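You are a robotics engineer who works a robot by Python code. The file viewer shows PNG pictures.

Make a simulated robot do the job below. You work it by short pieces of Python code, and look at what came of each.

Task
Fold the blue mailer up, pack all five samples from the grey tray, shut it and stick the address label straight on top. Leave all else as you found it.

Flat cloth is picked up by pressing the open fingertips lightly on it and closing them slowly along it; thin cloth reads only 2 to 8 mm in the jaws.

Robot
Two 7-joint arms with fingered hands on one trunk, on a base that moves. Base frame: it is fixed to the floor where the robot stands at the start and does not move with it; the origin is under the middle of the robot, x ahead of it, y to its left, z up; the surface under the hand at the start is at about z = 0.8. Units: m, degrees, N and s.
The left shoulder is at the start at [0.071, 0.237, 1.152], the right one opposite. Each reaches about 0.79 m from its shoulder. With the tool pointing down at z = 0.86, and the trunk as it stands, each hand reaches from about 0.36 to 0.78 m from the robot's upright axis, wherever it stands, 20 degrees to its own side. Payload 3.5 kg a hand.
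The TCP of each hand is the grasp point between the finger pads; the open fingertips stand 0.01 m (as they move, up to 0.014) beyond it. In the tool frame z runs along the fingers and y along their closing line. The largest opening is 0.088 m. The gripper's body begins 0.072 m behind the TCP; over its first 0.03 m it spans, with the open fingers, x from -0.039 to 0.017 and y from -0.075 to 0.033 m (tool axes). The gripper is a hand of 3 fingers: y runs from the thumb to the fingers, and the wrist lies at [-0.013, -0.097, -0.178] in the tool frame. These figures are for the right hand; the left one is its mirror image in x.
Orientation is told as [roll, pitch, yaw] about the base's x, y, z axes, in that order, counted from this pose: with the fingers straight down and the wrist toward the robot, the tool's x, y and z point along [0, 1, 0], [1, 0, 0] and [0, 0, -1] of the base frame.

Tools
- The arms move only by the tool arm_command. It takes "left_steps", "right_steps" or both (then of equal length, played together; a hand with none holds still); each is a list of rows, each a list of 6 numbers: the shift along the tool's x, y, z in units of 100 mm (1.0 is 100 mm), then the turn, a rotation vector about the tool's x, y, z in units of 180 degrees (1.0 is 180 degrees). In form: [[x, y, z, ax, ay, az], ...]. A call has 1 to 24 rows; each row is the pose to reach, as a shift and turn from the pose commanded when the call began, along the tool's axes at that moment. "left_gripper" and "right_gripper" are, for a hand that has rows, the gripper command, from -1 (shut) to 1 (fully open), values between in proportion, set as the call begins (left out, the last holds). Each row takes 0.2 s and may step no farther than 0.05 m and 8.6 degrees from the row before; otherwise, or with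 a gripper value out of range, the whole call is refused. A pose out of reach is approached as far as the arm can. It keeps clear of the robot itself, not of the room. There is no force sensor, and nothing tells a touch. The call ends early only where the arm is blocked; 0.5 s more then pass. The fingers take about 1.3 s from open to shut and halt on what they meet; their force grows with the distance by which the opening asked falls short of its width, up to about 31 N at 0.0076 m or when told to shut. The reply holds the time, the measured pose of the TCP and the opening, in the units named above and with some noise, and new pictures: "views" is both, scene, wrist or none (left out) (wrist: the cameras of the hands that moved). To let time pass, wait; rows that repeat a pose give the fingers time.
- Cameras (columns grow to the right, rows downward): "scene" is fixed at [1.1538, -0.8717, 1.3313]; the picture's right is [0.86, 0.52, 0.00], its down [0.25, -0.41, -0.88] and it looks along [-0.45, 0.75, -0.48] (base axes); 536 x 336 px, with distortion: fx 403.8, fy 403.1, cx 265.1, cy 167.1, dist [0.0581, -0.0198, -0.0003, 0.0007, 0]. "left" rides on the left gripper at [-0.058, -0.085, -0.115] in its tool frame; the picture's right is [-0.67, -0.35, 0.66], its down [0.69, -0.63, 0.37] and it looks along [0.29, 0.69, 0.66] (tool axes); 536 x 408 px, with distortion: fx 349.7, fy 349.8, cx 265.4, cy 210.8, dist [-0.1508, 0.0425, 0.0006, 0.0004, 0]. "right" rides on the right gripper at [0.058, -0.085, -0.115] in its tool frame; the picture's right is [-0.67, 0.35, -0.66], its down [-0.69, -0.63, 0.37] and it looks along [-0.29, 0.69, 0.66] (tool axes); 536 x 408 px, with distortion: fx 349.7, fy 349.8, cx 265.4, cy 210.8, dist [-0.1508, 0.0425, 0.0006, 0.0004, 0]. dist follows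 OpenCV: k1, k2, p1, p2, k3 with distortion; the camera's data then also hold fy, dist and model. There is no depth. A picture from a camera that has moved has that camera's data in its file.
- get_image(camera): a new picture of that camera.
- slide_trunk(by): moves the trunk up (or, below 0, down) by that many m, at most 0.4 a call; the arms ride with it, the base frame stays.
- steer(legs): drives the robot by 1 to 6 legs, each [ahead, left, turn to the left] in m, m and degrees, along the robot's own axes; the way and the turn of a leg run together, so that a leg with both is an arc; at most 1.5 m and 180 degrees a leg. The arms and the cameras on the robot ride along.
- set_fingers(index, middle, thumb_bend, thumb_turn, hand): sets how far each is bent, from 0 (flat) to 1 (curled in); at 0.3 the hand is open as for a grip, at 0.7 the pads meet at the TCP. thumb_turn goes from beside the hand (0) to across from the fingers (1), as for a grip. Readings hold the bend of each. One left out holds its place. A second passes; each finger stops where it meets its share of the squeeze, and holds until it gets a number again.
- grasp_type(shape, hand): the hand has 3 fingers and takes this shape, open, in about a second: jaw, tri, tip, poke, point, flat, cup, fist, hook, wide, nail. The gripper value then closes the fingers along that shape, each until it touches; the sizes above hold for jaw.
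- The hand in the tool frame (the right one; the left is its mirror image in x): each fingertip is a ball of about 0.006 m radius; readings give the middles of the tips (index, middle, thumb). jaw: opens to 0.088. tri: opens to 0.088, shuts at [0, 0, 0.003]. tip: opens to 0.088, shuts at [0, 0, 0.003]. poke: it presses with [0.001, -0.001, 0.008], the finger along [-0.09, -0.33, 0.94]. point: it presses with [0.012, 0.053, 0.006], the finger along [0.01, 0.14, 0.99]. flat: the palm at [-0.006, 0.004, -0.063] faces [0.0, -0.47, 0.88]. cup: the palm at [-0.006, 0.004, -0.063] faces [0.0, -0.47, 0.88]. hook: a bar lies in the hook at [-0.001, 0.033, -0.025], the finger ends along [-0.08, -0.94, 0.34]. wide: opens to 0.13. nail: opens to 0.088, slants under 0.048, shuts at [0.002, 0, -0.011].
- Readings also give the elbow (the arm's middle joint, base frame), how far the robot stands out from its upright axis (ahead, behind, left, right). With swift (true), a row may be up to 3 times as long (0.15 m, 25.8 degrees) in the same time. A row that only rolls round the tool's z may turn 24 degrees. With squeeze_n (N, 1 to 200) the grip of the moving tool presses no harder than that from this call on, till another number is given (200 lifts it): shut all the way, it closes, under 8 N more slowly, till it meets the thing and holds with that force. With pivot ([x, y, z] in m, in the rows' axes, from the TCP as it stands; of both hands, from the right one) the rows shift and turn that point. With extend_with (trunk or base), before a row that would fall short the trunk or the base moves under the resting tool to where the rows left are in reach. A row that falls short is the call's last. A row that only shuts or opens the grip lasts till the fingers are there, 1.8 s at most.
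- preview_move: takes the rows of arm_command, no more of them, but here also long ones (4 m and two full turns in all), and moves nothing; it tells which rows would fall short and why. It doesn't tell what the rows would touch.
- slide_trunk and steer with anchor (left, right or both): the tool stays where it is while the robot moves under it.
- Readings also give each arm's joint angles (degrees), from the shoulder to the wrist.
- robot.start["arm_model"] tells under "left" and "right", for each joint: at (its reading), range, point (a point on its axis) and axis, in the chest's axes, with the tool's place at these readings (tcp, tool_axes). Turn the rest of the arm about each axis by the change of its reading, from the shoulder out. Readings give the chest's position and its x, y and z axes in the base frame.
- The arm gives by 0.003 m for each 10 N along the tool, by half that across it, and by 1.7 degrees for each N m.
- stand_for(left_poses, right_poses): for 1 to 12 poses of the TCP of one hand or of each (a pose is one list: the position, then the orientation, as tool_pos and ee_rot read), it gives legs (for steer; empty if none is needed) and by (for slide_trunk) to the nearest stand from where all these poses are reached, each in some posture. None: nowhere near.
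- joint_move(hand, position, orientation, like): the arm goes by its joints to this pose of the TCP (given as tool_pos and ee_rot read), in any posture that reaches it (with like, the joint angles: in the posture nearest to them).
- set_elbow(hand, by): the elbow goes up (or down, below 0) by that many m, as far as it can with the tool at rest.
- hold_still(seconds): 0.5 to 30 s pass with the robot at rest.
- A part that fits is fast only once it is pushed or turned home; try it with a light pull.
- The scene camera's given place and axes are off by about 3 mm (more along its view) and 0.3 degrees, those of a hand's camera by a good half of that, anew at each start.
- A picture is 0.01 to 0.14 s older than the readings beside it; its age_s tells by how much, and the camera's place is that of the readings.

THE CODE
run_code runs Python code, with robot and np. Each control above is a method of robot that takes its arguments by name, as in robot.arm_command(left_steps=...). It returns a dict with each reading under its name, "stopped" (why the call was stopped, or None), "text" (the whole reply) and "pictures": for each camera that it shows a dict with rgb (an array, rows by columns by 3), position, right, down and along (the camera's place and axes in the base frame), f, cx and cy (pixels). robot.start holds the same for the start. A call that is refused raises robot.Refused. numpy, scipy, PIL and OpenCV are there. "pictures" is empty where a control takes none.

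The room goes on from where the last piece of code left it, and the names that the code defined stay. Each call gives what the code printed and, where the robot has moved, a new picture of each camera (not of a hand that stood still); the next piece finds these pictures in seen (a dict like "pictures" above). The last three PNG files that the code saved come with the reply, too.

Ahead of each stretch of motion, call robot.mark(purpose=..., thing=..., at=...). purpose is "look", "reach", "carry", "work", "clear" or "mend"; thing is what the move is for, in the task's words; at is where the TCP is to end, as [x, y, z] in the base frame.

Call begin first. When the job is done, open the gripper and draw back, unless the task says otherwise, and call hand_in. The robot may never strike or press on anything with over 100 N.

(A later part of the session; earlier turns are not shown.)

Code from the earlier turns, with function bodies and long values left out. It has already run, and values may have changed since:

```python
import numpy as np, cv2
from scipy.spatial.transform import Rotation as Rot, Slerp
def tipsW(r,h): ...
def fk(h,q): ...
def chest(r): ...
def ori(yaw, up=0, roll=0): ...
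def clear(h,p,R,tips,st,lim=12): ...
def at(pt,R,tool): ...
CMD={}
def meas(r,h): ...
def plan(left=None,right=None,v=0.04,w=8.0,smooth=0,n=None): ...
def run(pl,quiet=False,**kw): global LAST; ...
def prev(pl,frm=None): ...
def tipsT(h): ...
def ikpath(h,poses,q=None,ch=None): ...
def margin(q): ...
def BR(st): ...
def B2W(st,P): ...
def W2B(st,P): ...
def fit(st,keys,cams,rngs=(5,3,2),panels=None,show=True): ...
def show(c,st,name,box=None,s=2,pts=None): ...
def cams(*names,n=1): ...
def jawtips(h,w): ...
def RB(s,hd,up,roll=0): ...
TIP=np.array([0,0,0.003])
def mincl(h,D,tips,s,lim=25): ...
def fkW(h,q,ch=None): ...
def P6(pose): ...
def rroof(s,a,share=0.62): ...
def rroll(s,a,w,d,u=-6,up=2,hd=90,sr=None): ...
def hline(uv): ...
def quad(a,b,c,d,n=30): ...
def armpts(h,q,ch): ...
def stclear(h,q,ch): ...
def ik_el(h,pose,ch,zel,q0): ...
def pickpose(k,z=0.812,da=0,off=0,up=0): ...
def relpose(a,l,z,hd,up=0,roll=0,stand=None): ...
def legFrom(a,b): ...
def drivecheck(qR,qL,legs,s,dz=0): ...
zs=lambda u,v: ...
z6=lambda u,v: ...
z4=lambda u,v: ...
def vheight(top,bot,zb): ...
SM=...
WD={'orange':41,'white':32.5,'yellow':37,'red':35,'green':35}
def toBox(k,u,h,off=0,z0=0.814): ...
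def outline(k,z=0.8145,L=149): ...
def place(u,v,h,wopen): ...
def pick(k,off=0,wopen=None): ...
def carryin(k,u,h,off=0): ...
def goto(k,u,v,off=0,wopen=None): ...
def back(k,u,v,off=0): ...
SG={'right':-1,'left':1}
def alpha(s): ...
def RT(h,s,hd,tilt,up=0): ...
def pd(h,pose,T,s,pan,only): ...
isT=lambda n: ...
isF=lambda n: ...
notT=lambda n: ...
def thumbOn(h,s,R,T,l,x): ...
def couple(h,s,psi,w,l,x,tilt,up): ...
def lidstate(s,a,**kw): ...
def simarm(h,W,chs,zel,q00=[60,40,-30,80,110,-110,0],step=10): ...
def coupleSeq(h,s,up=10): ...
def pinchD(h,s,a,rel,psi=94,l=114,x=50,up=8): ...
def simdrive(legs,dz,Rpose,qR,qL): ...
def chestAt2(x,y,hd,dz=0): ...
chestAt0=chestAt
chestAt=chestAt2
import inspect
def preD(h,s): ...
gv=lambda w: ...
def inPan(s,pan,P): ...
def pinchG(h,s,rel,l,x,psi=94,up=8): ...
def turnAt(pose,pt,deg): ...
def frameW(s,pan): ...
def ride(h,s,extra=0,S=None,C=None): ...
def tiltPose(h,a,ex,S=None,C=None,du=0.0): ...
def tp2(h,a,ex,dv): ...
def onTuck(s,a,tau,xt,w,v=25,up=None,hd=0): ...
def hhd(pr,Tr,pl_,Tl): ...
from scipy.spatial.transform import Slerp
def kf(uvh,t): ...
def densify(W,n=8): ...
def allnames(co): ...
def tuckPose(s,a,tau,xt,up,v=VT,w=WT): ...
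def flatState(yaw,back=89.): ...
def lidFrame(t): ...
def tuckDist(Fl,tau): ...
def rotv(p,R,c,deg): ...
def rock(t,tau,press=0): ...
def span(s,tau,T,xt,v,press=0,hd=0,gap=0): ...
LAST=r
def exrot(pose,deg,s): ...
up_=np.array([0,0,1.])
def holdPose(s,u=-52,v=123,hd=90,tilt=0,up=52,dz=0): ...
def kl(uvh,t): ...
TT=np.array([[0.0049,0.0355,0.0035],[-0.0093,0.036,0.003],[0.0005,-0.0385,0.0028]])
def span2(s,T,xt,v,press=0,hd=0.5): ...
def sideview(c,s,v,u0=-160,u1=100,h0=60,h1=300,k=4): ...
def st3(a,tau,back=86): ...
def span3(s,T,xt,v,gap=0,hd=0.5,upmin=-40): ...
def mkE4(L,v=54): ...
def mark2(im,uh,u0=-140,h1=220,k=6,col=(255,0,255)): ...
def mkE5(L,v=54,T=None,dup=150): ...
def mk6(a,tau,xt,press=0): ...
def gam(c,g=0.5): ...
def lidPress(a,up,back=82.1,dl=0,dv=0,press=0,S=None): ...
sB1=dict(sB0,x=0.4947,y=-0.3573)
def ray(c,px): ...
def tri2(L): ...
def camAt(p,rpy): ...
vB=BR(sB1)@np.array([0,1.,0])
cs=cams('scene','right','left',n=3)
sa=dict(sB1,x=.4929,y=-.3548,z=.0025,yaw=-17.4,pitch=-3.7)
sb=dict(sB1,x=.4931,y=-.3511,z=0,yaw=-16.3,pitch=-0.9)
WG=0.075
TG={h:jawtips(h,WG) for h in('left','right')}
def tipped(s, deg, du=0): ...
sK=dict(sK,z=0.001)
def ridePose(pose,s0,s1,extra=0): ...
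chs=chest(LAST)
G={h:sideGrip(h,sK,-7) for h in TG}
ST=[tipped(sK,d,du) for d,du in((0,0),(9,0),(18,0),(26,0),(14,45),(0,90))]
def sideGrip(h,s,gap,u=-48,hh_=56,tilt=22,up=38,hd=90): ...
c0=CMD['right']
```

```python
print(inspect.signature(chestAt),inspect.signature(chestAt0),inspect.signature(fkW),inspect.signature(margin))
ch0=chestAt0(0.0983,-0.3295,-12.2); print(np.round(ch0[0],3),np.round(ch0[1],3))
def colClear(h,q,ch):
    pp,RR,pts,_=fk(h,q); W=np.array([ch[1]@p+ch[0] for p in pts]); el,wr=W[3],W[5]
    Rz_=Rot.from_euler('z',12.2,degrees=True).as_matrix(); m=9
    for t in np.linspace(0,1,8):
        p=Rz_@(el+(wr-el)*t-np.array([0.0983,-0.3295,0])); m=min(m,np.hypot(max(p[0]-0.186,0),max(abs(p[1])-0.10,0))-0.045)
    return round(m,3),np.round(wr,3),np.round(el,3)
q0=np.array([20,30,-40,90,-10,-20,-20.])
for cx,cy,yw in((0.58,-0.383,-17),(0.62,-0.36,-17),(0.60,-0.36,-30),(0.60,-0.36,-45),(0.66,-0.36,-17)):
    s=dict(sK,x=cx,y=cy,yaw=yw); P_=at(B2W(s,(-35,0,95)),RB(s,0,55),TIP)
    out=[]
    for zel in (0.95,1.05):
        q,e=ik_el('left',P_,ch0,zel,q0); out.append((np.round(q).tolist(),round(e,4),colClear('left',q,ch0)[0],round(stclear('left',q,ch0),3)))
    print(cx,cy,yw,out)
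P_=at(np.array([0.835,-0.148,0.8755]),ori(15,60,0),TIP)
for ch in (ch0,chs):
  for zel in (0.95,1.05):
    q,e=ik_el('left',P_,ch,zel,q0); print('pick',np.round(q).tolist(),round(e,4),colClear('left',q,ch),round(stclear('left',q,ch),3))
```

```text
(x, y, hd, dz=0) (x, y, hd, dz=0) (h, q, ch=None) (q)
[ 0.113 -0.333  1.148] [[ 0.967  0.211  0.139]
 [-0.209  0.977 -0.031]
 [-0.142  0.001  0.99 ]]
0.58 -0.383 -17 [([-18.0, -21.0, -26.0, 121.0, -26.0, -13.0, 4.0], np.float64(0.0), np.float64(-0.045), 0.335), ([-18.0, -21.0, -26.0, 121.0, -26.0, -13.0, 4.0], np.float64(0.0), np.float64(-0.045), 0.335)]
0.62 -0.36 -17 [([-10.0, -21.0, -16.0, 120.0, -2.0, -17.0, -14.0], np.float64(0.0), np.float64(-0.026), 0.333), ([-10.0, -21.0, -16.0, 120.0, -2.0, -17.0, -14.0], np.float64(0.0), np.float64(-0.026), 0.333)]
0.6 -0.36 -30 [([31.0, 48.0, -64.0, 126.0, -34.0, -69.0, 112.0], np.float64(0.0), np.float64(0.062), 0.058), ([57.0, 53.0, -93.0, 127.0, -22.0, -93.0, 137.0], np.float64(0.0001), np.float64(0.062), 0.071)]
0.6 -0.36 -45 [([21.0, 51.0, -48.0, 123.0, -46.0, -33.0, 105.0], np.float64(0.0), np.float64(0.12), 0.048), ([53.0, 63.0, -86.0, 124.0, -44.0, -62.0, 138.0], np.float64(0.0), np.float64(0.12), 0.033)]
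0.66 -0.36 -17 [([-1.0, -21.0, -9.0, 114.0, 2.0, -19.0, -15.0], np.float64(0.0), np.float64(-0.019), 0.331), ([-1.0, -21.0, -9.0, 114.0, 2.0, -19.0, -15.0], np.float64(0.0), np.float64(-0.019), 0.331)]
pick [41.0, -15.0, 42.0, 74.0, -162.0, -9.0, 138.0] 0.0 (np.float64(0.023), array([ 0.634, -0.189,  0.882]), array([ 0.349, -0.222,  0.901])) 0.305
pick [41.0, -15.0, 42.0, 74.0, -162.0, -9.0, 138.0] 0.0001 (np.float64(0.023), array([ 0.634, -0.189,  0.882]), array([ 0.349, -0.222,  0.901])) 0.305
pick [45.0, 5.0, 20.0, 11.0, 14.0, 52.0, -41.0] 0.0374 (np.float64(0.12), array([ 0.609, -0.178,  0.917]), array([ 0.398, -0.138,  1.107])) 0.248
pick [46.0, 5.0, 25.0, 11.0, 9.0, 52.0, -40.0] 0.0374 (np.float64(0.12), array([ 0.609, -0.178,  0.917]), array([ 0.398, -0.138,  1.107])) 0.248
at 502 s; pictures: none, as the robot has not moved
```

```python
WR=0.02; TR=jawtips('right',WR); IDX=TR[0]
def rightSide(s,gap,u=-45,hh_=56,lean=18,hd=8):
    R=BR(s)@Rot.from_euler('x',lean,degrees=True).as_matrix()@ori(hd,0,0)
    return at(B2W(s,(u,-(127+6+gap),hh_)),R,IDX)
def leftSide(s,gap): return sideGrip('left',s,gap,u=-45,hh_=56,tilt=20,up=38)
print({k:(round(x[0],1),x[1]) for k,x in clear('right',*rightSide(sK,0),TR,sK,25).items()},np.round(W2B(sK,rightSide(sK,0)[0]+rightSide(sK,0)[1]@np.array([-0.013,-0.097,-0.178]))))
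print({k:(round(x[0],1),x[1]) for k,x in clear('left',*leftSide(sK,0),TG['left'],sK,25).items()})
c0=CMD['right']; l0=CMD['left']; preR=rightSide(sK,10); preL=leftSide(sK,10)
slx=Slerp([0,1],Rot.from_matrix([c0[1],preR[1]]))
wayR=[(c0[0]+0.024*up_-0.005*vB,c0[1]),(B2W(sK,(-50,-50,112)),slx(0.4).as_matrix()),(B2W(sK,(-58,-142,104)),slx(0.85).as_matrix()),(preR[0]+0.018*up_-0.004*vB,preR[1]),preR]
slx=Slerp([0,1],Rot.from_matrix([l0[1],preL[1]]))
wayL=[(l0[0]+0.003*up_,slx(0.1).as_matrix()),(l0[0]+(preL[0]-l0[0])*0.3+0.008*up_,slx(0.45).as_matrix()),(l0[0]+(preL[0]-l0[0])*0.75+0.012*up_,slx(0.85).as_matrix()),(preL[0]+0.003*up_,preL[1]),preL]
pl=plan(left=wayL,right=wayR,v=0.032,w=7,smooth=1); print(len(pl['left']))
DL=densify([l0]+pl['left'],2); DR=densify([c0]+pl['right'],2)
print({k:(round(x[0],1),x[1],x[2]) for k,x in mincl('left',DL,TG['left'],sK,15).items()}); print({k:(round(x[0],1),x[1],x[2]) for k,x in mincl('right',DR[3:],TR,sK,15).items()})
print(min(hhd(a,TT,b,TG['left']) for a,b in zip(DR,DL)))
sEnd=dict(sK,x=0.60,y=-0.365,yaw=-27)
def mixS(t,deg):
    s=dict(sK,x=sK['x']+(sEnd['x']-sK['x'])*t,y=sK['y']+(sEnd['y']-sK['y'])*t,yaw=sK['yaw']+(sEnd['yaw']-sK['yaw'])*t); s2_=tipped(dict(s,z=0),deg); s2_['z']+=sK['z']; return s2_
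GL_=leftSide(sK,-7); GR_=rightSide(sK,-4)
ST=[mixS(t,d) for t,d in((0,0),(0,9),(0,18),(0,26),(0.35,18),(0.75,8),(1,0))]
seqL=[ridePose(GL_,sK,s) for s in ST]; seqR=[ridePose(GR_,sK,s) for s in ST]
for h,seq,w0 in(('left',seqL,pl['left']),('right',seqR,pl['right'])):
    for (q,e),P_ in list(zip(ikpath(h,w0+seq),w0+seq))[len(w0):]: print(h,np.round(q),round(e,4),np.round(P_[0],3),round(stclear(h,q,chs),3) if h=='left' else colClear(h,q,chs)[0])
full={'left':pl['left']+seqL,'right':pl['right']+seqR}; print(prev(full))
```

```text
{'front': (13.6, 't2'), 'lid': (16.7, 'i2'), 'dustR': (11.5, 'i3'), 'eFR': (3.5, 'i3'), 'outR': (0.0, 'i3'), 'strR': (3.2, 'i2'), 'inR': (7.0, 'i3')} [-154. -221.  218.]
{'lid': (5.0, 'i3'), 'tuck': (6.5, 'i3'), 'dustL': (11.5, 't2'), 'eFL': (3.5, 't2'), 'outL': (0.0, 't2'), 'strL': (9.1, 't2'), 'inL': (7.0, 't2')}
10
{'lid': (5.0, 'i3', 20), 'tuck': (6.5, 'i3', 20), 'outL': (10.0, 't2', 20), 'eFL': (13.5, 't2', 20)}
{'lid': (3.2, 't2', 10), 'tuck': (4.5, 't2', 10), 'dustR': (6.9, 'm3', 10), 'strR': (10.7, 'i3', 14), 'eFR': (13.5, 'i3', 17), 'outR': (9.8, 'i3', 14)}
(67, 't1', 'i3')
left [ 39.  57. -83.  83. -19.  56.  10.] 0.0 [ 0.469 -0.25   0.887] 0.085
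left [ 45.  57. -87.  82. -19.  59.  21.] 0.0 [ 0.483 -0.254  0.907] 0.091
left [ 51.  55. -90.  78. -19.  64.  30.] 0.0 [ 0.501 -0.26   0.925] 0.104
left [ 55.  52. -92.  72. -19.  70.  38.] 0.0 [ 0.518 -0.265  0.938] 0.119
left [ 55.  47. -91.  61. -24.  78.  28.] 0.0001 [ 0.543 -0.263  0.925] 0.127
left [ 54.  38. -90.  40. -31.  94.  11.] 0.0 [ 0.574 -0.26   0.905] 0.148
left [ 53.  24. -89.  12. -42. 114.  -8.] 0.0047 [ 0.593 -0.257  0.887] 0.188
right [ 31.  45. -80. 117.  13. -69. 121.] 0.0 [ 0.397 -0.469  0.859] 0.012
right [ 38.  47. -79. 118.  31. -68. 117.] 0.0002 [ 0.407 -0.472  0.881] 0.041
right [ 47.  49. -80. 115.  50. -65. 112.] 0.0001 [ 0.421 -0.476  0.9  ] 0.08
right [ 54.  50. -81. 110.  66. -61. 104.] 0.0001 [ 0.435 -0.48   0.915] 0.118
right [ 50.  46. -80. 110.  52. -64. 114.] 0.0001 [ 0.45  -0.475  0.9  ] 0.099
right [ 44.  40. -79. 107.  35. -70. 123.] 0.0001 [ 0.471 -0.466  0.878] 0.077
right [ 39.  35. -78. 102.  22. -73. 127.] 0.0 [ 0.484 -0.46   0.859] 0.057
every row is in reach
left fingertips at the last pose, as now bent (base frame): [[0.579, -0.269, 0.893], [0.59, -0.276, 0.899], [0.603, -0.249, 0.874]]
right fingertips at the last pose, as now bent (base frame): [[0.52, -0.466, 0.86], [0.515, -0.479, 0.857], [0.45, -0.447, 0.856]]
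at 502 s; pictures: scene
```

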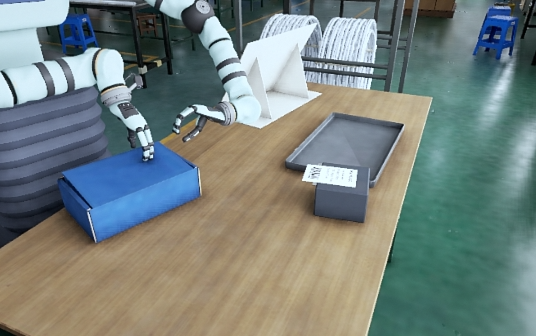

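```python
def rightSide(s,gap,u=-45,hh_=56,lean=24,hd=12):
    R=BR(s)@Rot.from_euler('x',lean,degrees=True).as_matrix()@ori(hd,0,0)
    return at(B2W(s,(u,-(127+6+gap),hh_)),R,IDX)
print({k:(round(x[0],1),x[1]) for k,x in clear('right',*rightSide(sK,0),TR,sK,15).items()})
preR=rightSide(sK,9); preL=leftSide(sK,9)
slx=Slerp([0,1],Rot.from_matrix([c0[1],preR[1]]))
wayR=[(c0[0]+0.026*up_-0.005*vB,c0[1]),(B2W(sK,(-50,-50,120)),slx(0.4).as_matrix()),(B2W(sK,(-58,-146,114)),slx(0.85).as_matrix()),(preR[0]+0.018*up_-0.005*vB,preR[1]),preR]
slx=Slerp([0,1],Rot.from_matrix([l0[1],preL[1]]))
wayL=[(l0[0]+0.003*up_,slx(0.1).as_matrix()),(l0[0]+(preL[0]-l0[0])*0.3+0.010*up_,slx(0.45).as_matrix()),(l0[0]+(preL[0]-l0[0])*0.75+0.016*up_,slx(0.85).as_matrix()),(preL[0]+0.005*up_,preL[1]),preL]
pl=plan(left=wayL,right=wayR,v=0.032,w=7,smooth=1); print(len(pl['left']))
DR=densify([c0]+pl['right'],2); print({k:(round(x[0],1),x[1],x[2]) for k,x in mincl('right',DR[3:],TR,sK,15).items()})
robot.mark(purpose='mend',thing='mailer, to tip the samples back from the front wall',at=list(preR[0]))
r=run(pl,left_gripper=gv(WG),right_gripper=2*WR/0.13-1)
cs=cams('scene','right','left',n=2)
s8=fit(sK,['x','y','yaw','back','lid'],cs,(6,4,2)); print(alpha(s8))
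for h in('left','right'): print(h,np.round(tipsT(h),4).tolist(),np.round(W2B(s8,np.array(tipsW(LAST,h))),1).tolist())
for i,c in enumerate(cs): show(gam(c,0.7) if i else c,s8,'v%d.png'%i,(20,40,300,280) if i==0 else None,3 if i==0 else 2)
```

```text
{'dustR': (11.5, 'i3'), 'eFR': (3.5, 'i3'), 'outR': (0.0, 'i3'), 'strR': (4.2, 'i2'), 'inR': (7.0, 'i3')}
10
{'lid': (9.9, 't2', 0), 'tuck': (12.2, 't2', 0), 'outR': (9.0, 'i3', 17), 'strR': (12.7, 'i2', 17), 'eFR': (12.5, 'i3', 17)}
  > left joints allow a turn about the tool's z of: [170.0, -150.0]
  > right joints allow a turn about the tool's z of: [100.0, -300.0]
left t 505.5 [ 0.4737 -0.2364  0.8867] [  24.8  -35.2 -121.9] err mm [-0.  -1.7 -0.1] deg 0.2 w 0.0767 q [ 40  59 -86  83 -17  58   6]
right t 505.5 [ 0.3928 -0.4834  0.8601] [23.5 -4.7 -6.1] err mm [-0.5 -1.1  1.9] deg 0.2 w 0.0214 q [ 30  51 -82 117   2 -56 123]
{'x': (0.4944, 0.3), 'y': (-0.3569, 0.4), 'yaw': (-16.8, 0.1), 'back': (92.7, 0.6), 'lid': (73.6, 1.2)} n 122 med 0.49
76.30010396595344
left [[-0.0048, 0.0444, 0.0035], [0.0103, 0.0425, 0.0024], [-0.0004, -0.0439, 0.0028]] [[-67.6, 72.3, 105.3], [-53.3, 74.4, 110.1], [-44.8, 142.4, 56.4]]
right [[0.004, 0.0162, 0.0026], [-0.0092, 0.0154, 0.0025], [0.0005, -0.0164, 0.0023]] [[-45.8, -142.8, 57.8], [-43.9, -154.8, 52.6], [-77.0, -152.0, 54.1]]
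at 506 s; pictures: scene, right, left, v0.png, v1.png, v2.png
```

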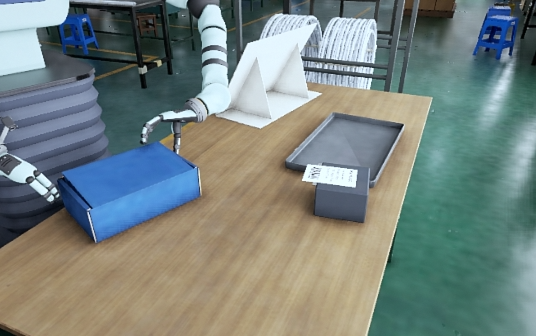

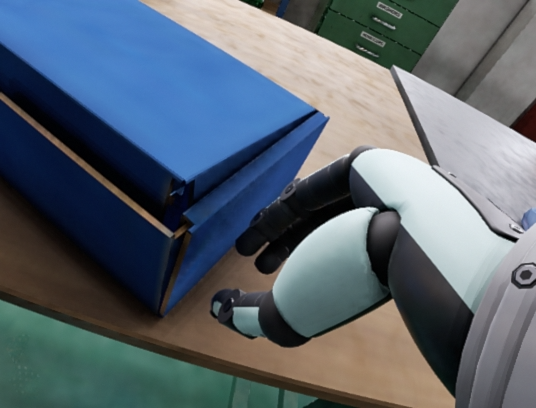

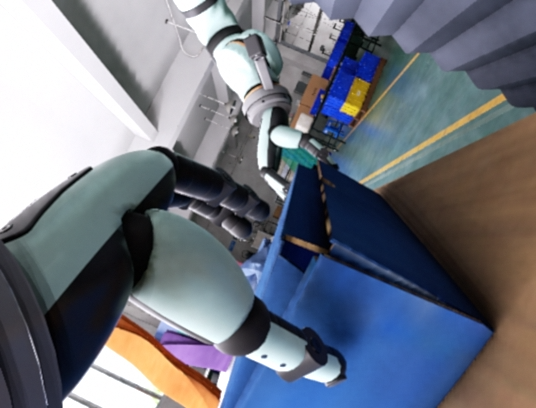

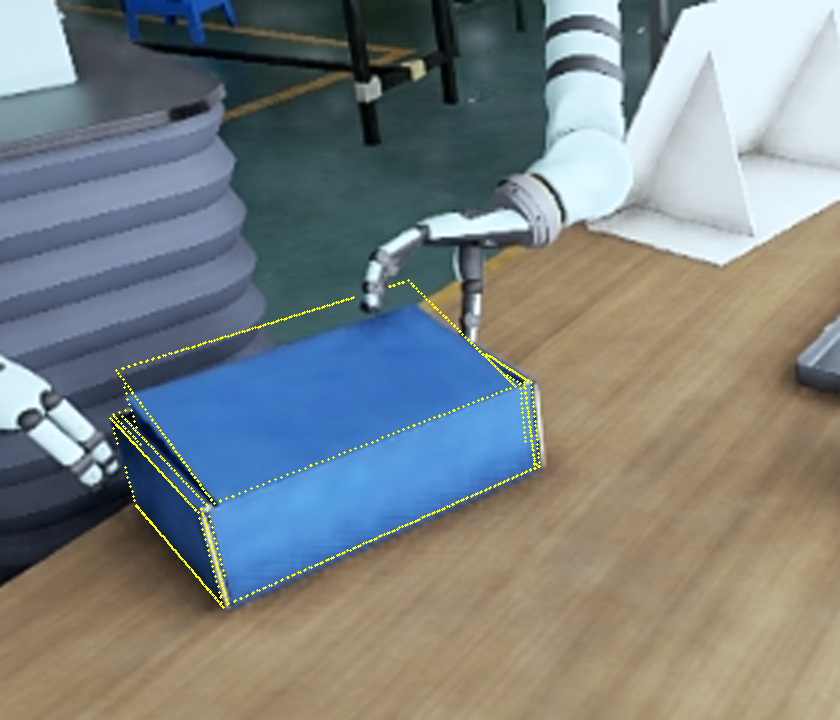

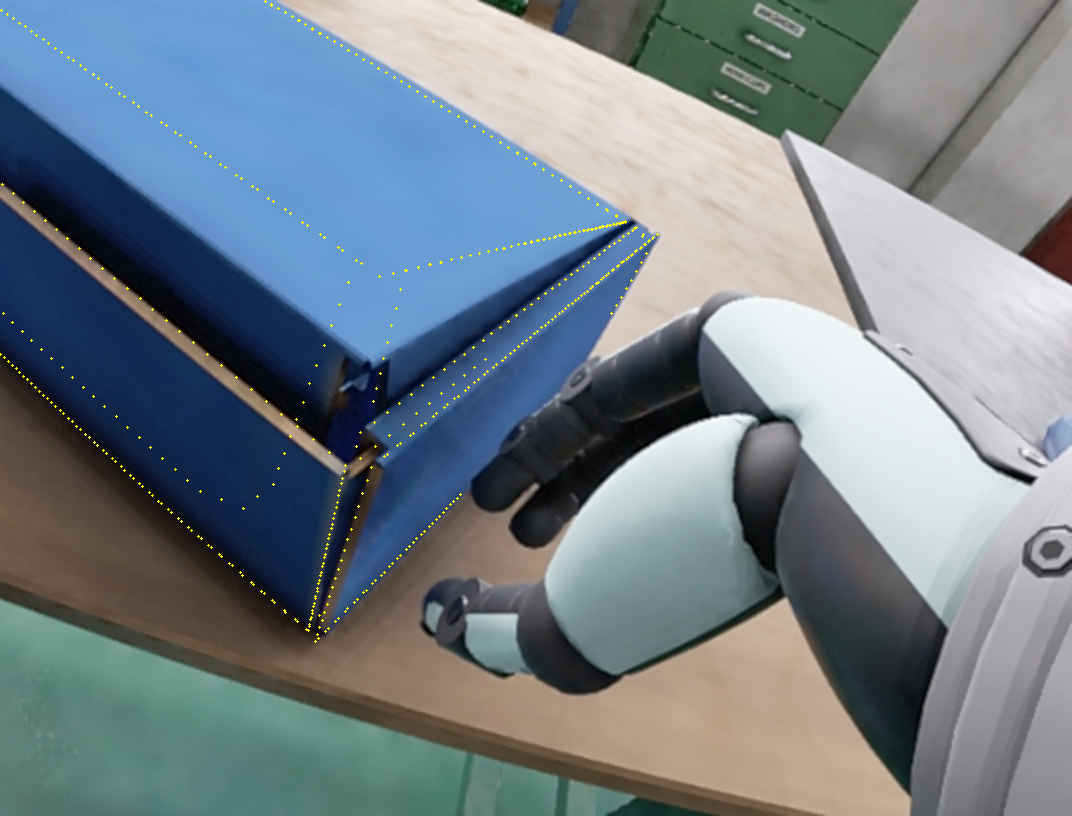

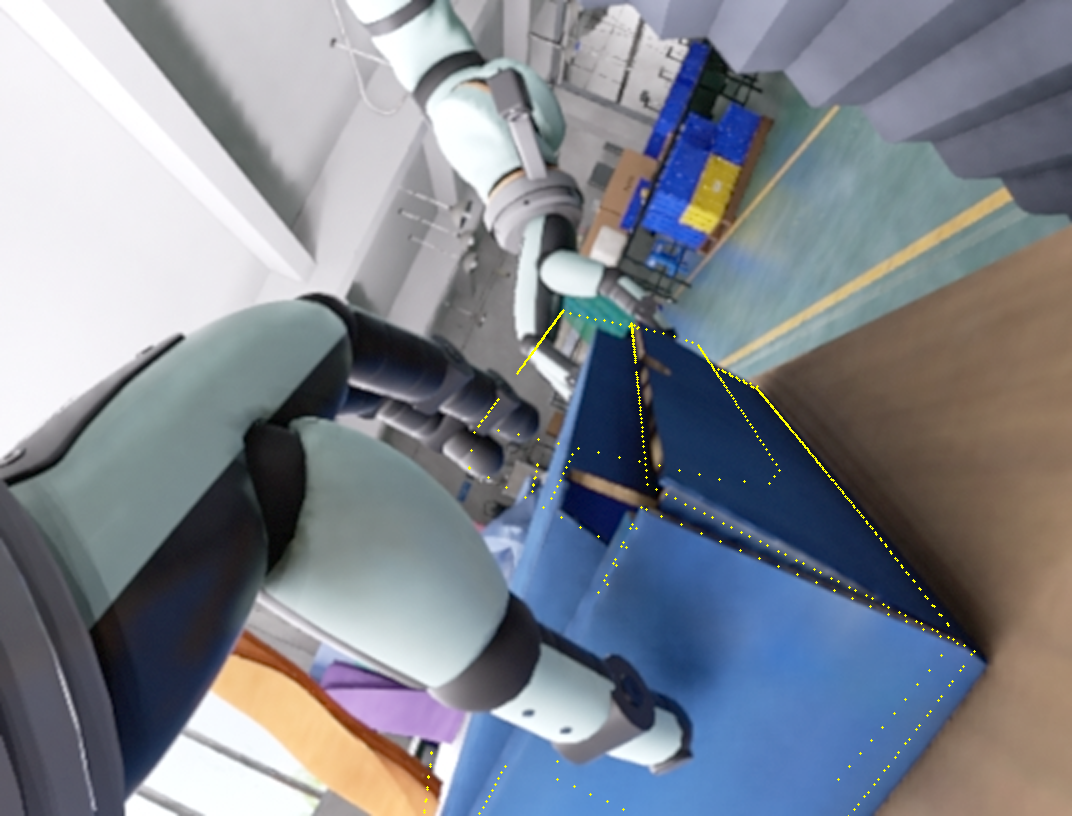

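```python
sK=dict(sK,x=s8['x'],y=s8['y'],yaw=s8['yaw'],back=87,lid=87.5)
vB=BR(sK)@np.array([0,1.,0])
GL_=(CMD['left'][0]-0.0146*vB,CMD['left'][1]); GR_=(CMD['right'][0]+0.0148*vB,CMD['right'][1])
sEnd=dict(sK,x=0.578,y=-0.36,yaw=-24)
robot.mark(purpose='mend',thing='mailer, to tip the samples back from the front wall',at=list(ridePose(GR_,sK,mixS(0,8))[0]))
pl=plan(left=[GL_,ridePose(GL_,sK,mixS(0,8))],right=[GR_,ridePose(GR_,sK,mixS(0,8))],v=0.006,w=3); print(len(pl['left']))
r=run(pl)
cs=cams('scene','right','left',n=2)
s8=fit(mixS(0,7.5),['x','y','z','yaw','pitch','roll'],cs,(8,4,2))
for h in('left','right'): print(h,np.round(tipsT(h),4).tolist(),np.round(W2B(s8,np.array(tipsW(LAST,h))),1).tolist())
for i,c in enumerate(cs): show(gam(c,0.7) if i else c,s8,'v%d.png'%i,(20,40,300,280) if i==0 else None,3 if i==0 else 2)
```

```text
8
  > left joints allow a turn about the tool's z of: [190.0, -170.0]
  > right joints allow a turn about the tool's z of: [90.0, -310.0]
left t 507.6 [ 0.4826 -0.2515  0.9044] [  15.2  -36.6 -115.9] err mm [ 0.4  1.  -0.4] deg 0.6 w 0.0762 q [ 46  58 -89  84 -16  57  17]
right t 507.6 [ 0.4068 -0.4743  0.8799] [24.8  3.  -6.6] err mm [ 0.3 -3.5  2.6] deg 0.6 w 0.0208 q [ 39  51 -83 118  20 -56 121]
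{'x': (0.4971, 0.9), 'y': (-0.3556, 0.6), 'z': (0.0054, 1.1), 'yaw': (-16.1, 0.2), 'pitch': (8.1, 0.7), 'roll': (-0.8, 0.3)} n 114 med 0.33
left [[-0.0048, 0.0444, 0.0035], [0.0103, 0.0425, 0.0024], [0.0003, -0.0478, 0.0027]] [[-69.5, 57.2, 112.0], [-55.2, 59.1, 117.0], [-44.7, 131.2, 62.8]]
right [[0.0049, 0.0147, 0.0038], [-0.0092, 0.0154, 0.0025], [0.0005, -0.0164, 0.0023]] [[-50.0, -131.7, 62.3], [-46.7, -144.7, 57.8], [-79.7, -141.3, 59.1]]
at 508 s; pictures: scene, right, left, v0.png, v1.png, v2.png
```

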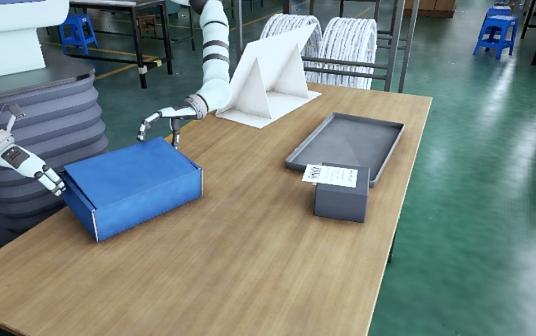

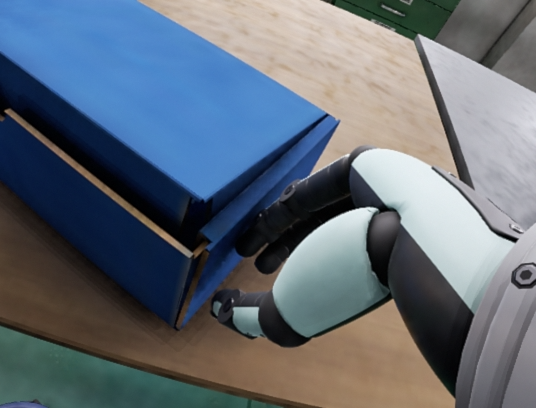

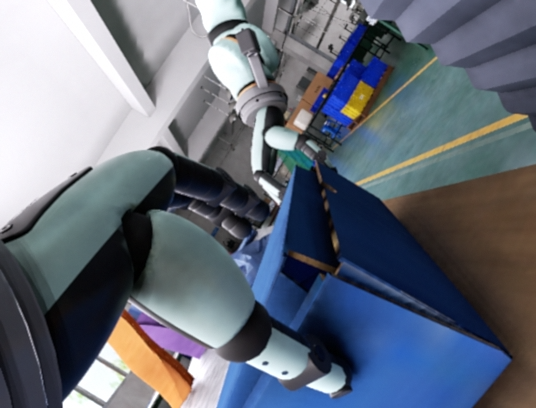

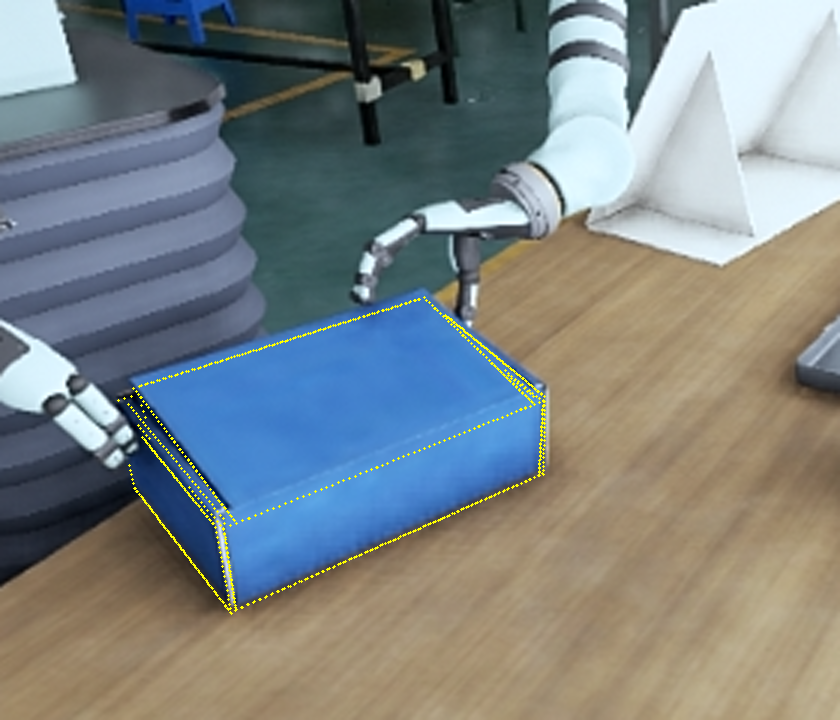

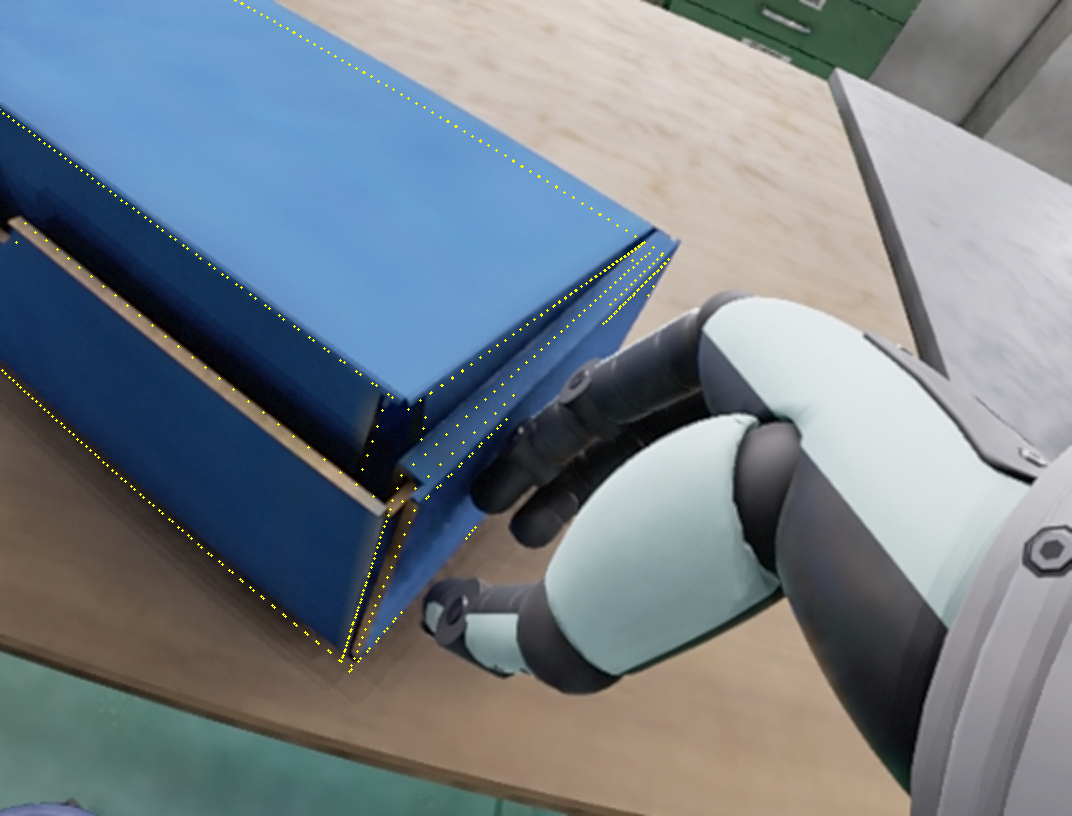

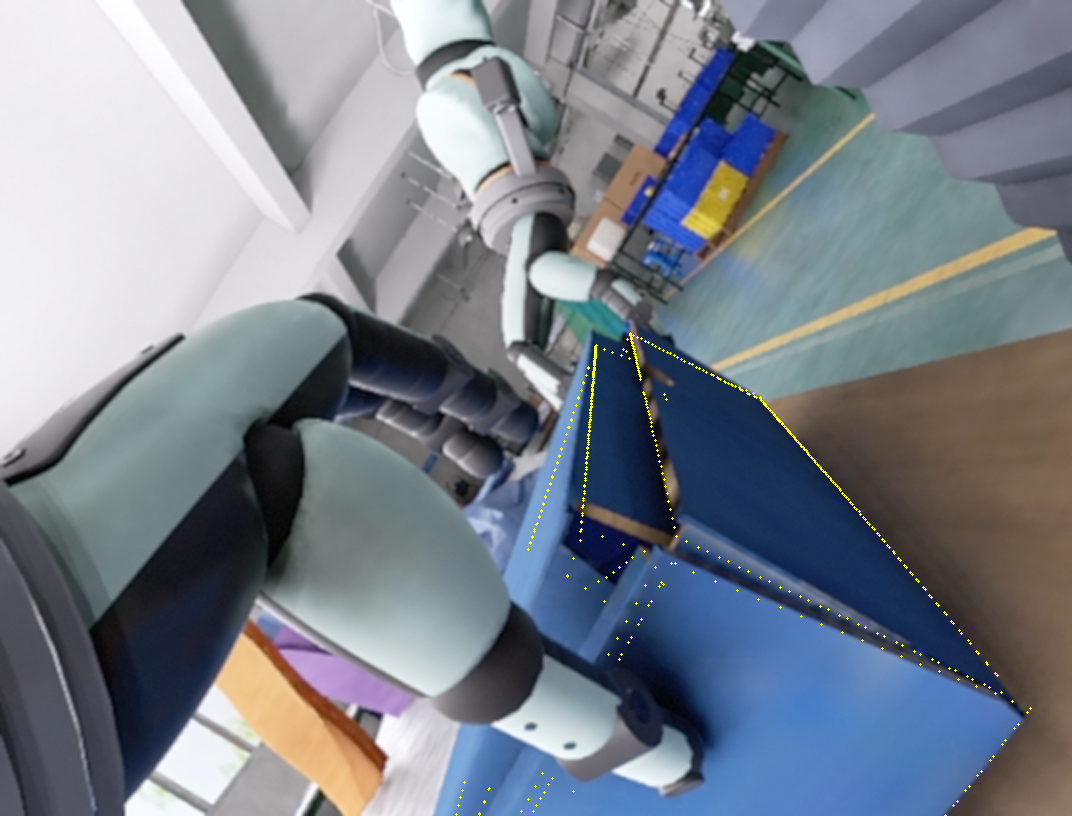

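```python
import inspect
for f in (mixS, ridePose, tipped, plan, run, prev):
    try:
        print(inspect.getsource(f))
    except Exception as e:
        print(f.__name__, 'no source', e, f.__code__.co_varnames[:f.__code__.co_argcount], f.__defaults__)
print(sK); print(sEnd)
print(LAST['text'])
cs_=cams('scene','right','left')
from PIL import Image
for c,n in zip(cs_,('s','r','l')):
    im=Image.fromarray(np.asarray(c['rgb']).astype(np.uint8)); im=im.resize((im.width*2,im.height*2),Image.LANCZOS); im.save(f'/tmp/now_{n}.png')
```

```text
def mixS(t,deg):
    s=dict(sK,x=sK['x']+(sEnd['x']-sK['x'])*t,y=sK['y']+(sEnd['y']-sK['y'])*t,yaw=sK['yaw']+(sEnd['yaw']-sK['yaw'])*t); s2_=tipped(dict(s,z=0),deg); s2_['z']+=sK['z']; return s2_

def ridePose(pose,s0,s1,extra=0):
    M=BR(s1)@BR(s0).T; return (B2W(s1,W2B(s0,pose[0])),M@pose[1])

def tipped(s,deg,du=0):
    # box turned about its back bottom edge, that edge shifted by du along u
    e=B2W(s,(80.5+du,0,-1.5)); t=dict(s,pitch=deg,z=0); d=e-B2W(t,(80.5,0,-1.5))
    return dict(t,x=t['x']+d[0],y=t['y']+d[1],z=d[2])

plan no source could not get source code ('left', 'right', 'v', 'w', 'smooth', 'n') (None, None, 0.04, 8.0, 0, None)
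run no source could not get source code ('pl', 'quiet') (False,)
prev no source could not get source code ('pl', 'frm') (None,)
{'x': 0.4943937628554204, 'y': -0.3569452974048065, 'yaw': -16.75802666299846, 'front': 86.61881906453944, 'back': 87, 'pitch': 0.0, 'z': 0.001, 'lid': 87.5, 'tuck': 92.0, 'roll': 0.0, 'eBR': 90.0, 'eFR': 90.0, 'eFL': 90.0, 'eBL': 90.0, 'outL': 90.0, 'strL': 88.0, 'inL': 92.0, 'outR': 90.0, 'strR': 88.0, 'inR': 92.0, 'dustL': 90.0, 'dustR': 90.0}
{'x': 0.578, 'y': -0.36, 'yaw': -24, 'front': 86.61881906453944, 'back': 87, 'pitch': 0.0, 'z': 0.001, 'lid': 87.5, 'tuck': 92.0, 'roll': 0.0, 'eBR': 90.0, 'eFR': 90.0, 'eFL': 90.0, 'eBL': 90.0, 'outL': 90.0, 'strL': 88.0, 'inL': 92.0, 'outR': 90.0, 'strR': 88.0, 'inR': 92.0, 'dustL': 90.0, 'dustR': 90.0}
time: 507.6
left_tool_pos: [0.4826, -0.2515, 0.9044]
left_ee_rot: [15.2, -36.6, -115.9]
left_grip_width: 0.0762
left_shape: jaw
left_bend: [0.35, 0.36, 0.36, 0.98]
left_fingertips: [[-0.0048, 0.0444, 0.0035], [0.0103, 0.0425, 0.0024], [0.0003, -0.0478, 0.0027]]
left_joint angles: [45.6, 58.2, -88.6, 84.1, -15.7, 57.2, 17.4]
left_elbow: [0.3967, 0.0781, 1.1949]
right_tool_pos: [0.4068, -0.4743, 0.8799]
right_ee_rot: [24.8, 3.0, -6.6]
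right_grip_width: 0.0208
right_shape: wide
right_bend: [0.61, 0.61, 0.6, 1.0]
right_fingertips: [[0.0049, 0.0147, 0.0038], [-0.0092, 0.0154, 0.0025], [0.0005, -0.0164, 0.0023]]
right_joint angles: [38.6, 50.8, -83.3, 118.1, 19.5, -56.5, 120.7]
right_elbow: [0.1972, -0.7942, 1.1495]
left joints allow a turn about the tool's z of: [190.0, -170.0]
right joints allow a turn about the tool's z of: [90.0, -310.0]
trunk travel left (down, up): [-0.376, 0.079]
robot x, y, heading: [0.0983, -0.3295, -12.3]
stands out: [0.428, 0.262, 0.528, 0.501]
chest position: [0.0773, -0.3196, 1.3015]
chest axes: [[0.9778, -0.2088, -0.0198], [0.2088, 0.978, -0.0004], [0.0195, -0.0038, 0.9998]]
at 508 s; pictures: now_s.png, now_r.png, now_l.png
```

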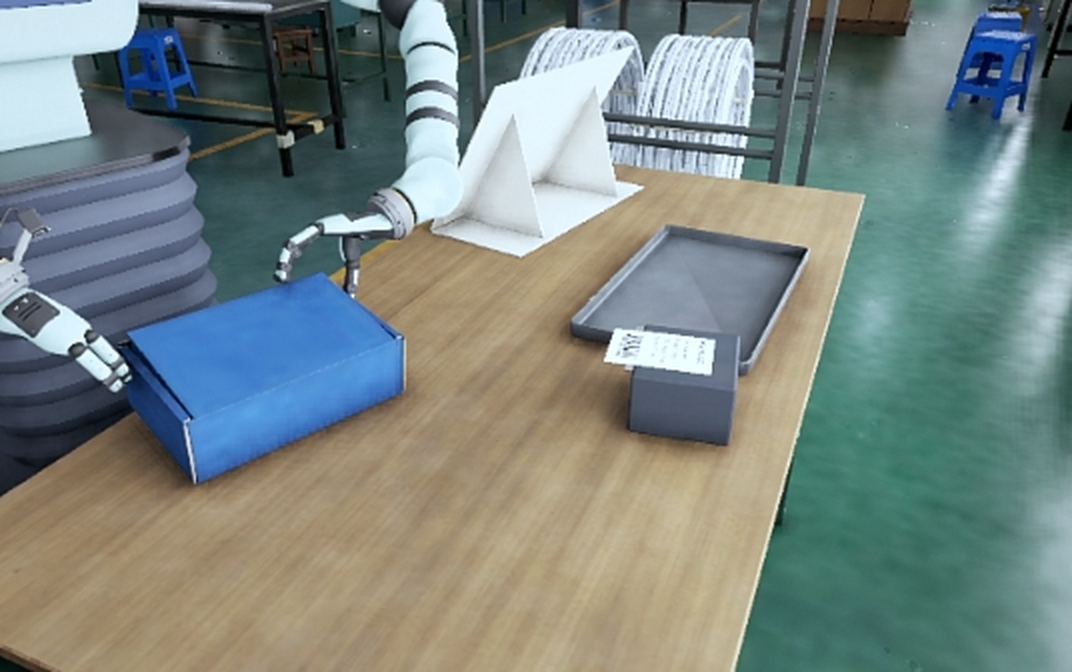

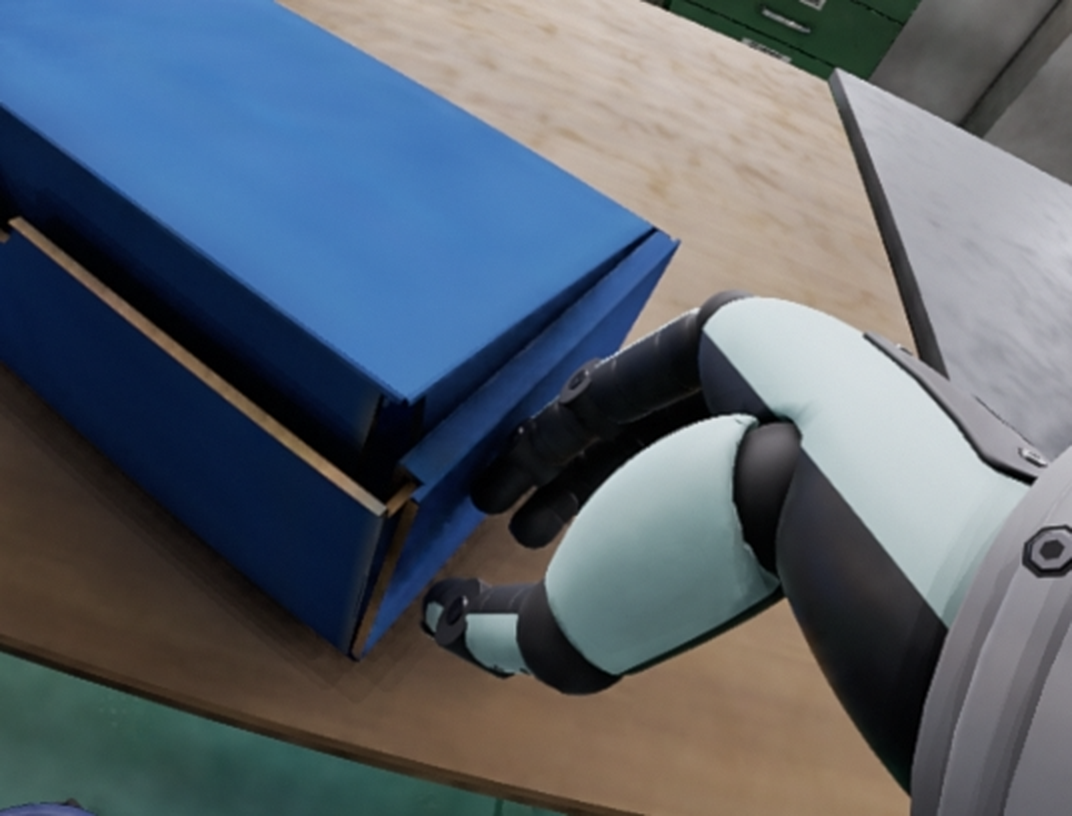

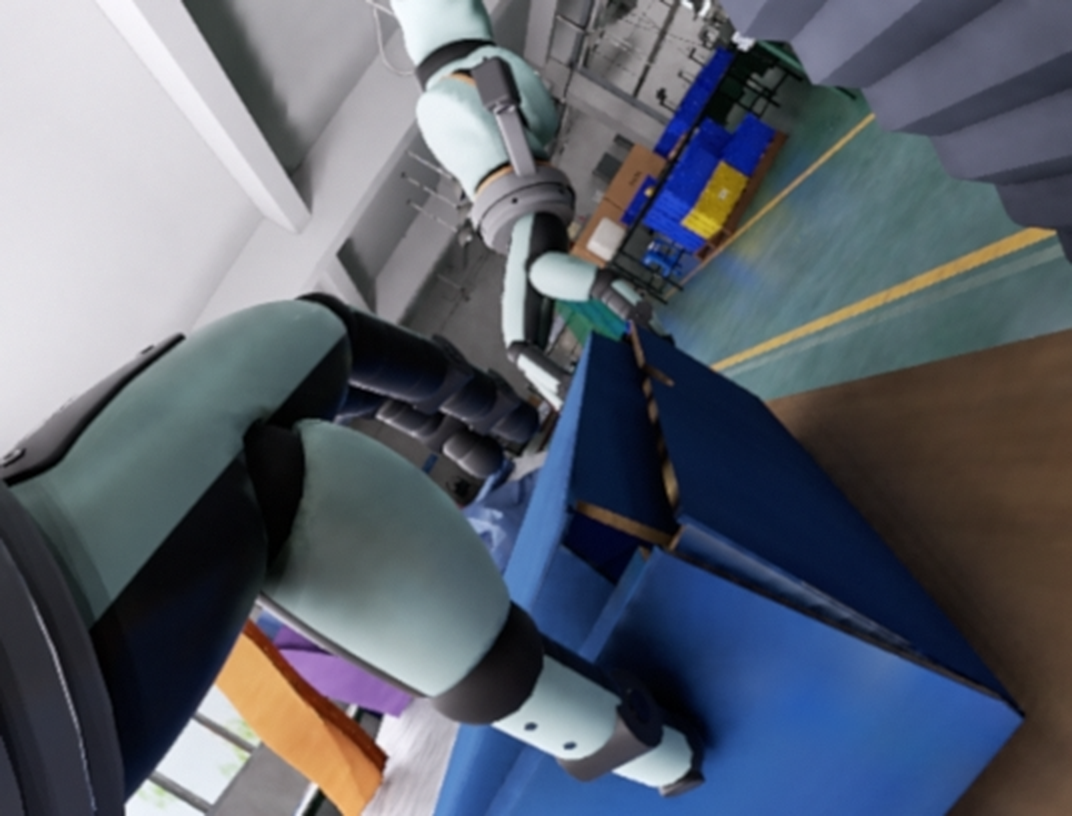

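```python
WL=[ridePose(GL_,sK,mixS(0,d)) for d in (13,18,22,26)]
WR=[ridePose(GR_,sK,mixS(0,d)) for d in (13,18,22,26)]
pl=plan(left=WL,right=WR,v=0.012,w=4)
print({k:len(v) for k,v in pl.items()})
print(prev(pl))
print(CMD['left'][0],CMD['right'][0]) if isinstance(CMD,dict) else print(CMD)
print(ridePose(GL_,sK,mixS(0,8))[0],ridePose(GR_,sK,mixS(0,8))[0])
for h,W in (('left',WL),('right',WR)):
    print(h,[np.round(w[0],4) for w in W])
```

```text
{'left': 6, 'right': 6}
every row is in reach
left fingertips at the last pose, as now bent (base frame): [[0.505, -0.3, 0.963], [0.519, -0.303, 0.961], [0.526, -0.229, 0.907]]
right fingertips at the last pose, as now bent (base frame): [[0.45, -0.475, 0.909], [0.447, -0.488, 0.904], [0.419, -0.477, 0.92]]
[ 0.4822 -0.2525  0.9048] [ 0.4065 -0.4708  0.8773]
[ 0.4822 -0.2525  0.9048] [ 0.4065 -0.4708  0.8773]
left [array([ 0.4912, -0.2552,  0.9151]), array([ 0.5011, -0.2582,  0.9245]), array([ 0.5096, -0.2607,  0.9313]), array([ 0.5185, -0.2634,  0.9375])]
right [array([ 0.4133, -0.4728,  0.8885]), array([ 0.421 , -0.4752,  0.899 ]), array([ 0.4278, -0.4772,  0.9069]), array([ 0.4351, -0.4794,  0.9143])]
at 508 s; pictures: scene
```

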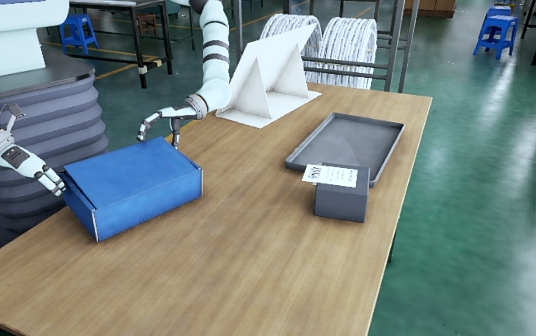

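```python
robot.mark(purpose='mend',thing='blue mailer: tip back so the samples slide clear of the tuck',at=[float(x) for x in WR[-1][0]])
pl=plan(left=WL,right=WR,v=0.008,w=3)
r=run(pl)
cs_=cams('scene','right','left')
sT=mixS(0,26)
for c,n in zip(cs_,('s','r','l')):
    if n=='s': show(c,sT,'/tmp/now_s.png',(0,80,270,260),4)
    else:
        im=Image.fromarray(np.asarray(c['rgb']).astype(np.uint8)); im=im.resize((im.width*2,im.height*2),Image.LANCZOS); im.save(f'/tmp/now_{n}.png')
```

```text
> left joints allow a turn about the tool's z of: [360.0, -170.0]
  > right joints allow a turn about the tool's z of: [110.0, -360.0]
left t 509.8 [ 0.5197 -0.2623  0.9374] [  -7.2  -37.  -102.3] err mm [ 1.2  1.1 -0.1] deg 1.0 w 0.0757 q [ 57  54 -95  74 -17  68  37]
right t 509.8 [ 0.4358 -0.4829  0.9147] [28.  20.6 -5.9] err mm [ 0.7 -3.5  0.4] deg 0.6 w 0.0212 q [ 58  53 -89 112  58 -46 107]
at 510 s; pictures: scene, right, left, now_s.png, now_r.png, now_l.png
```

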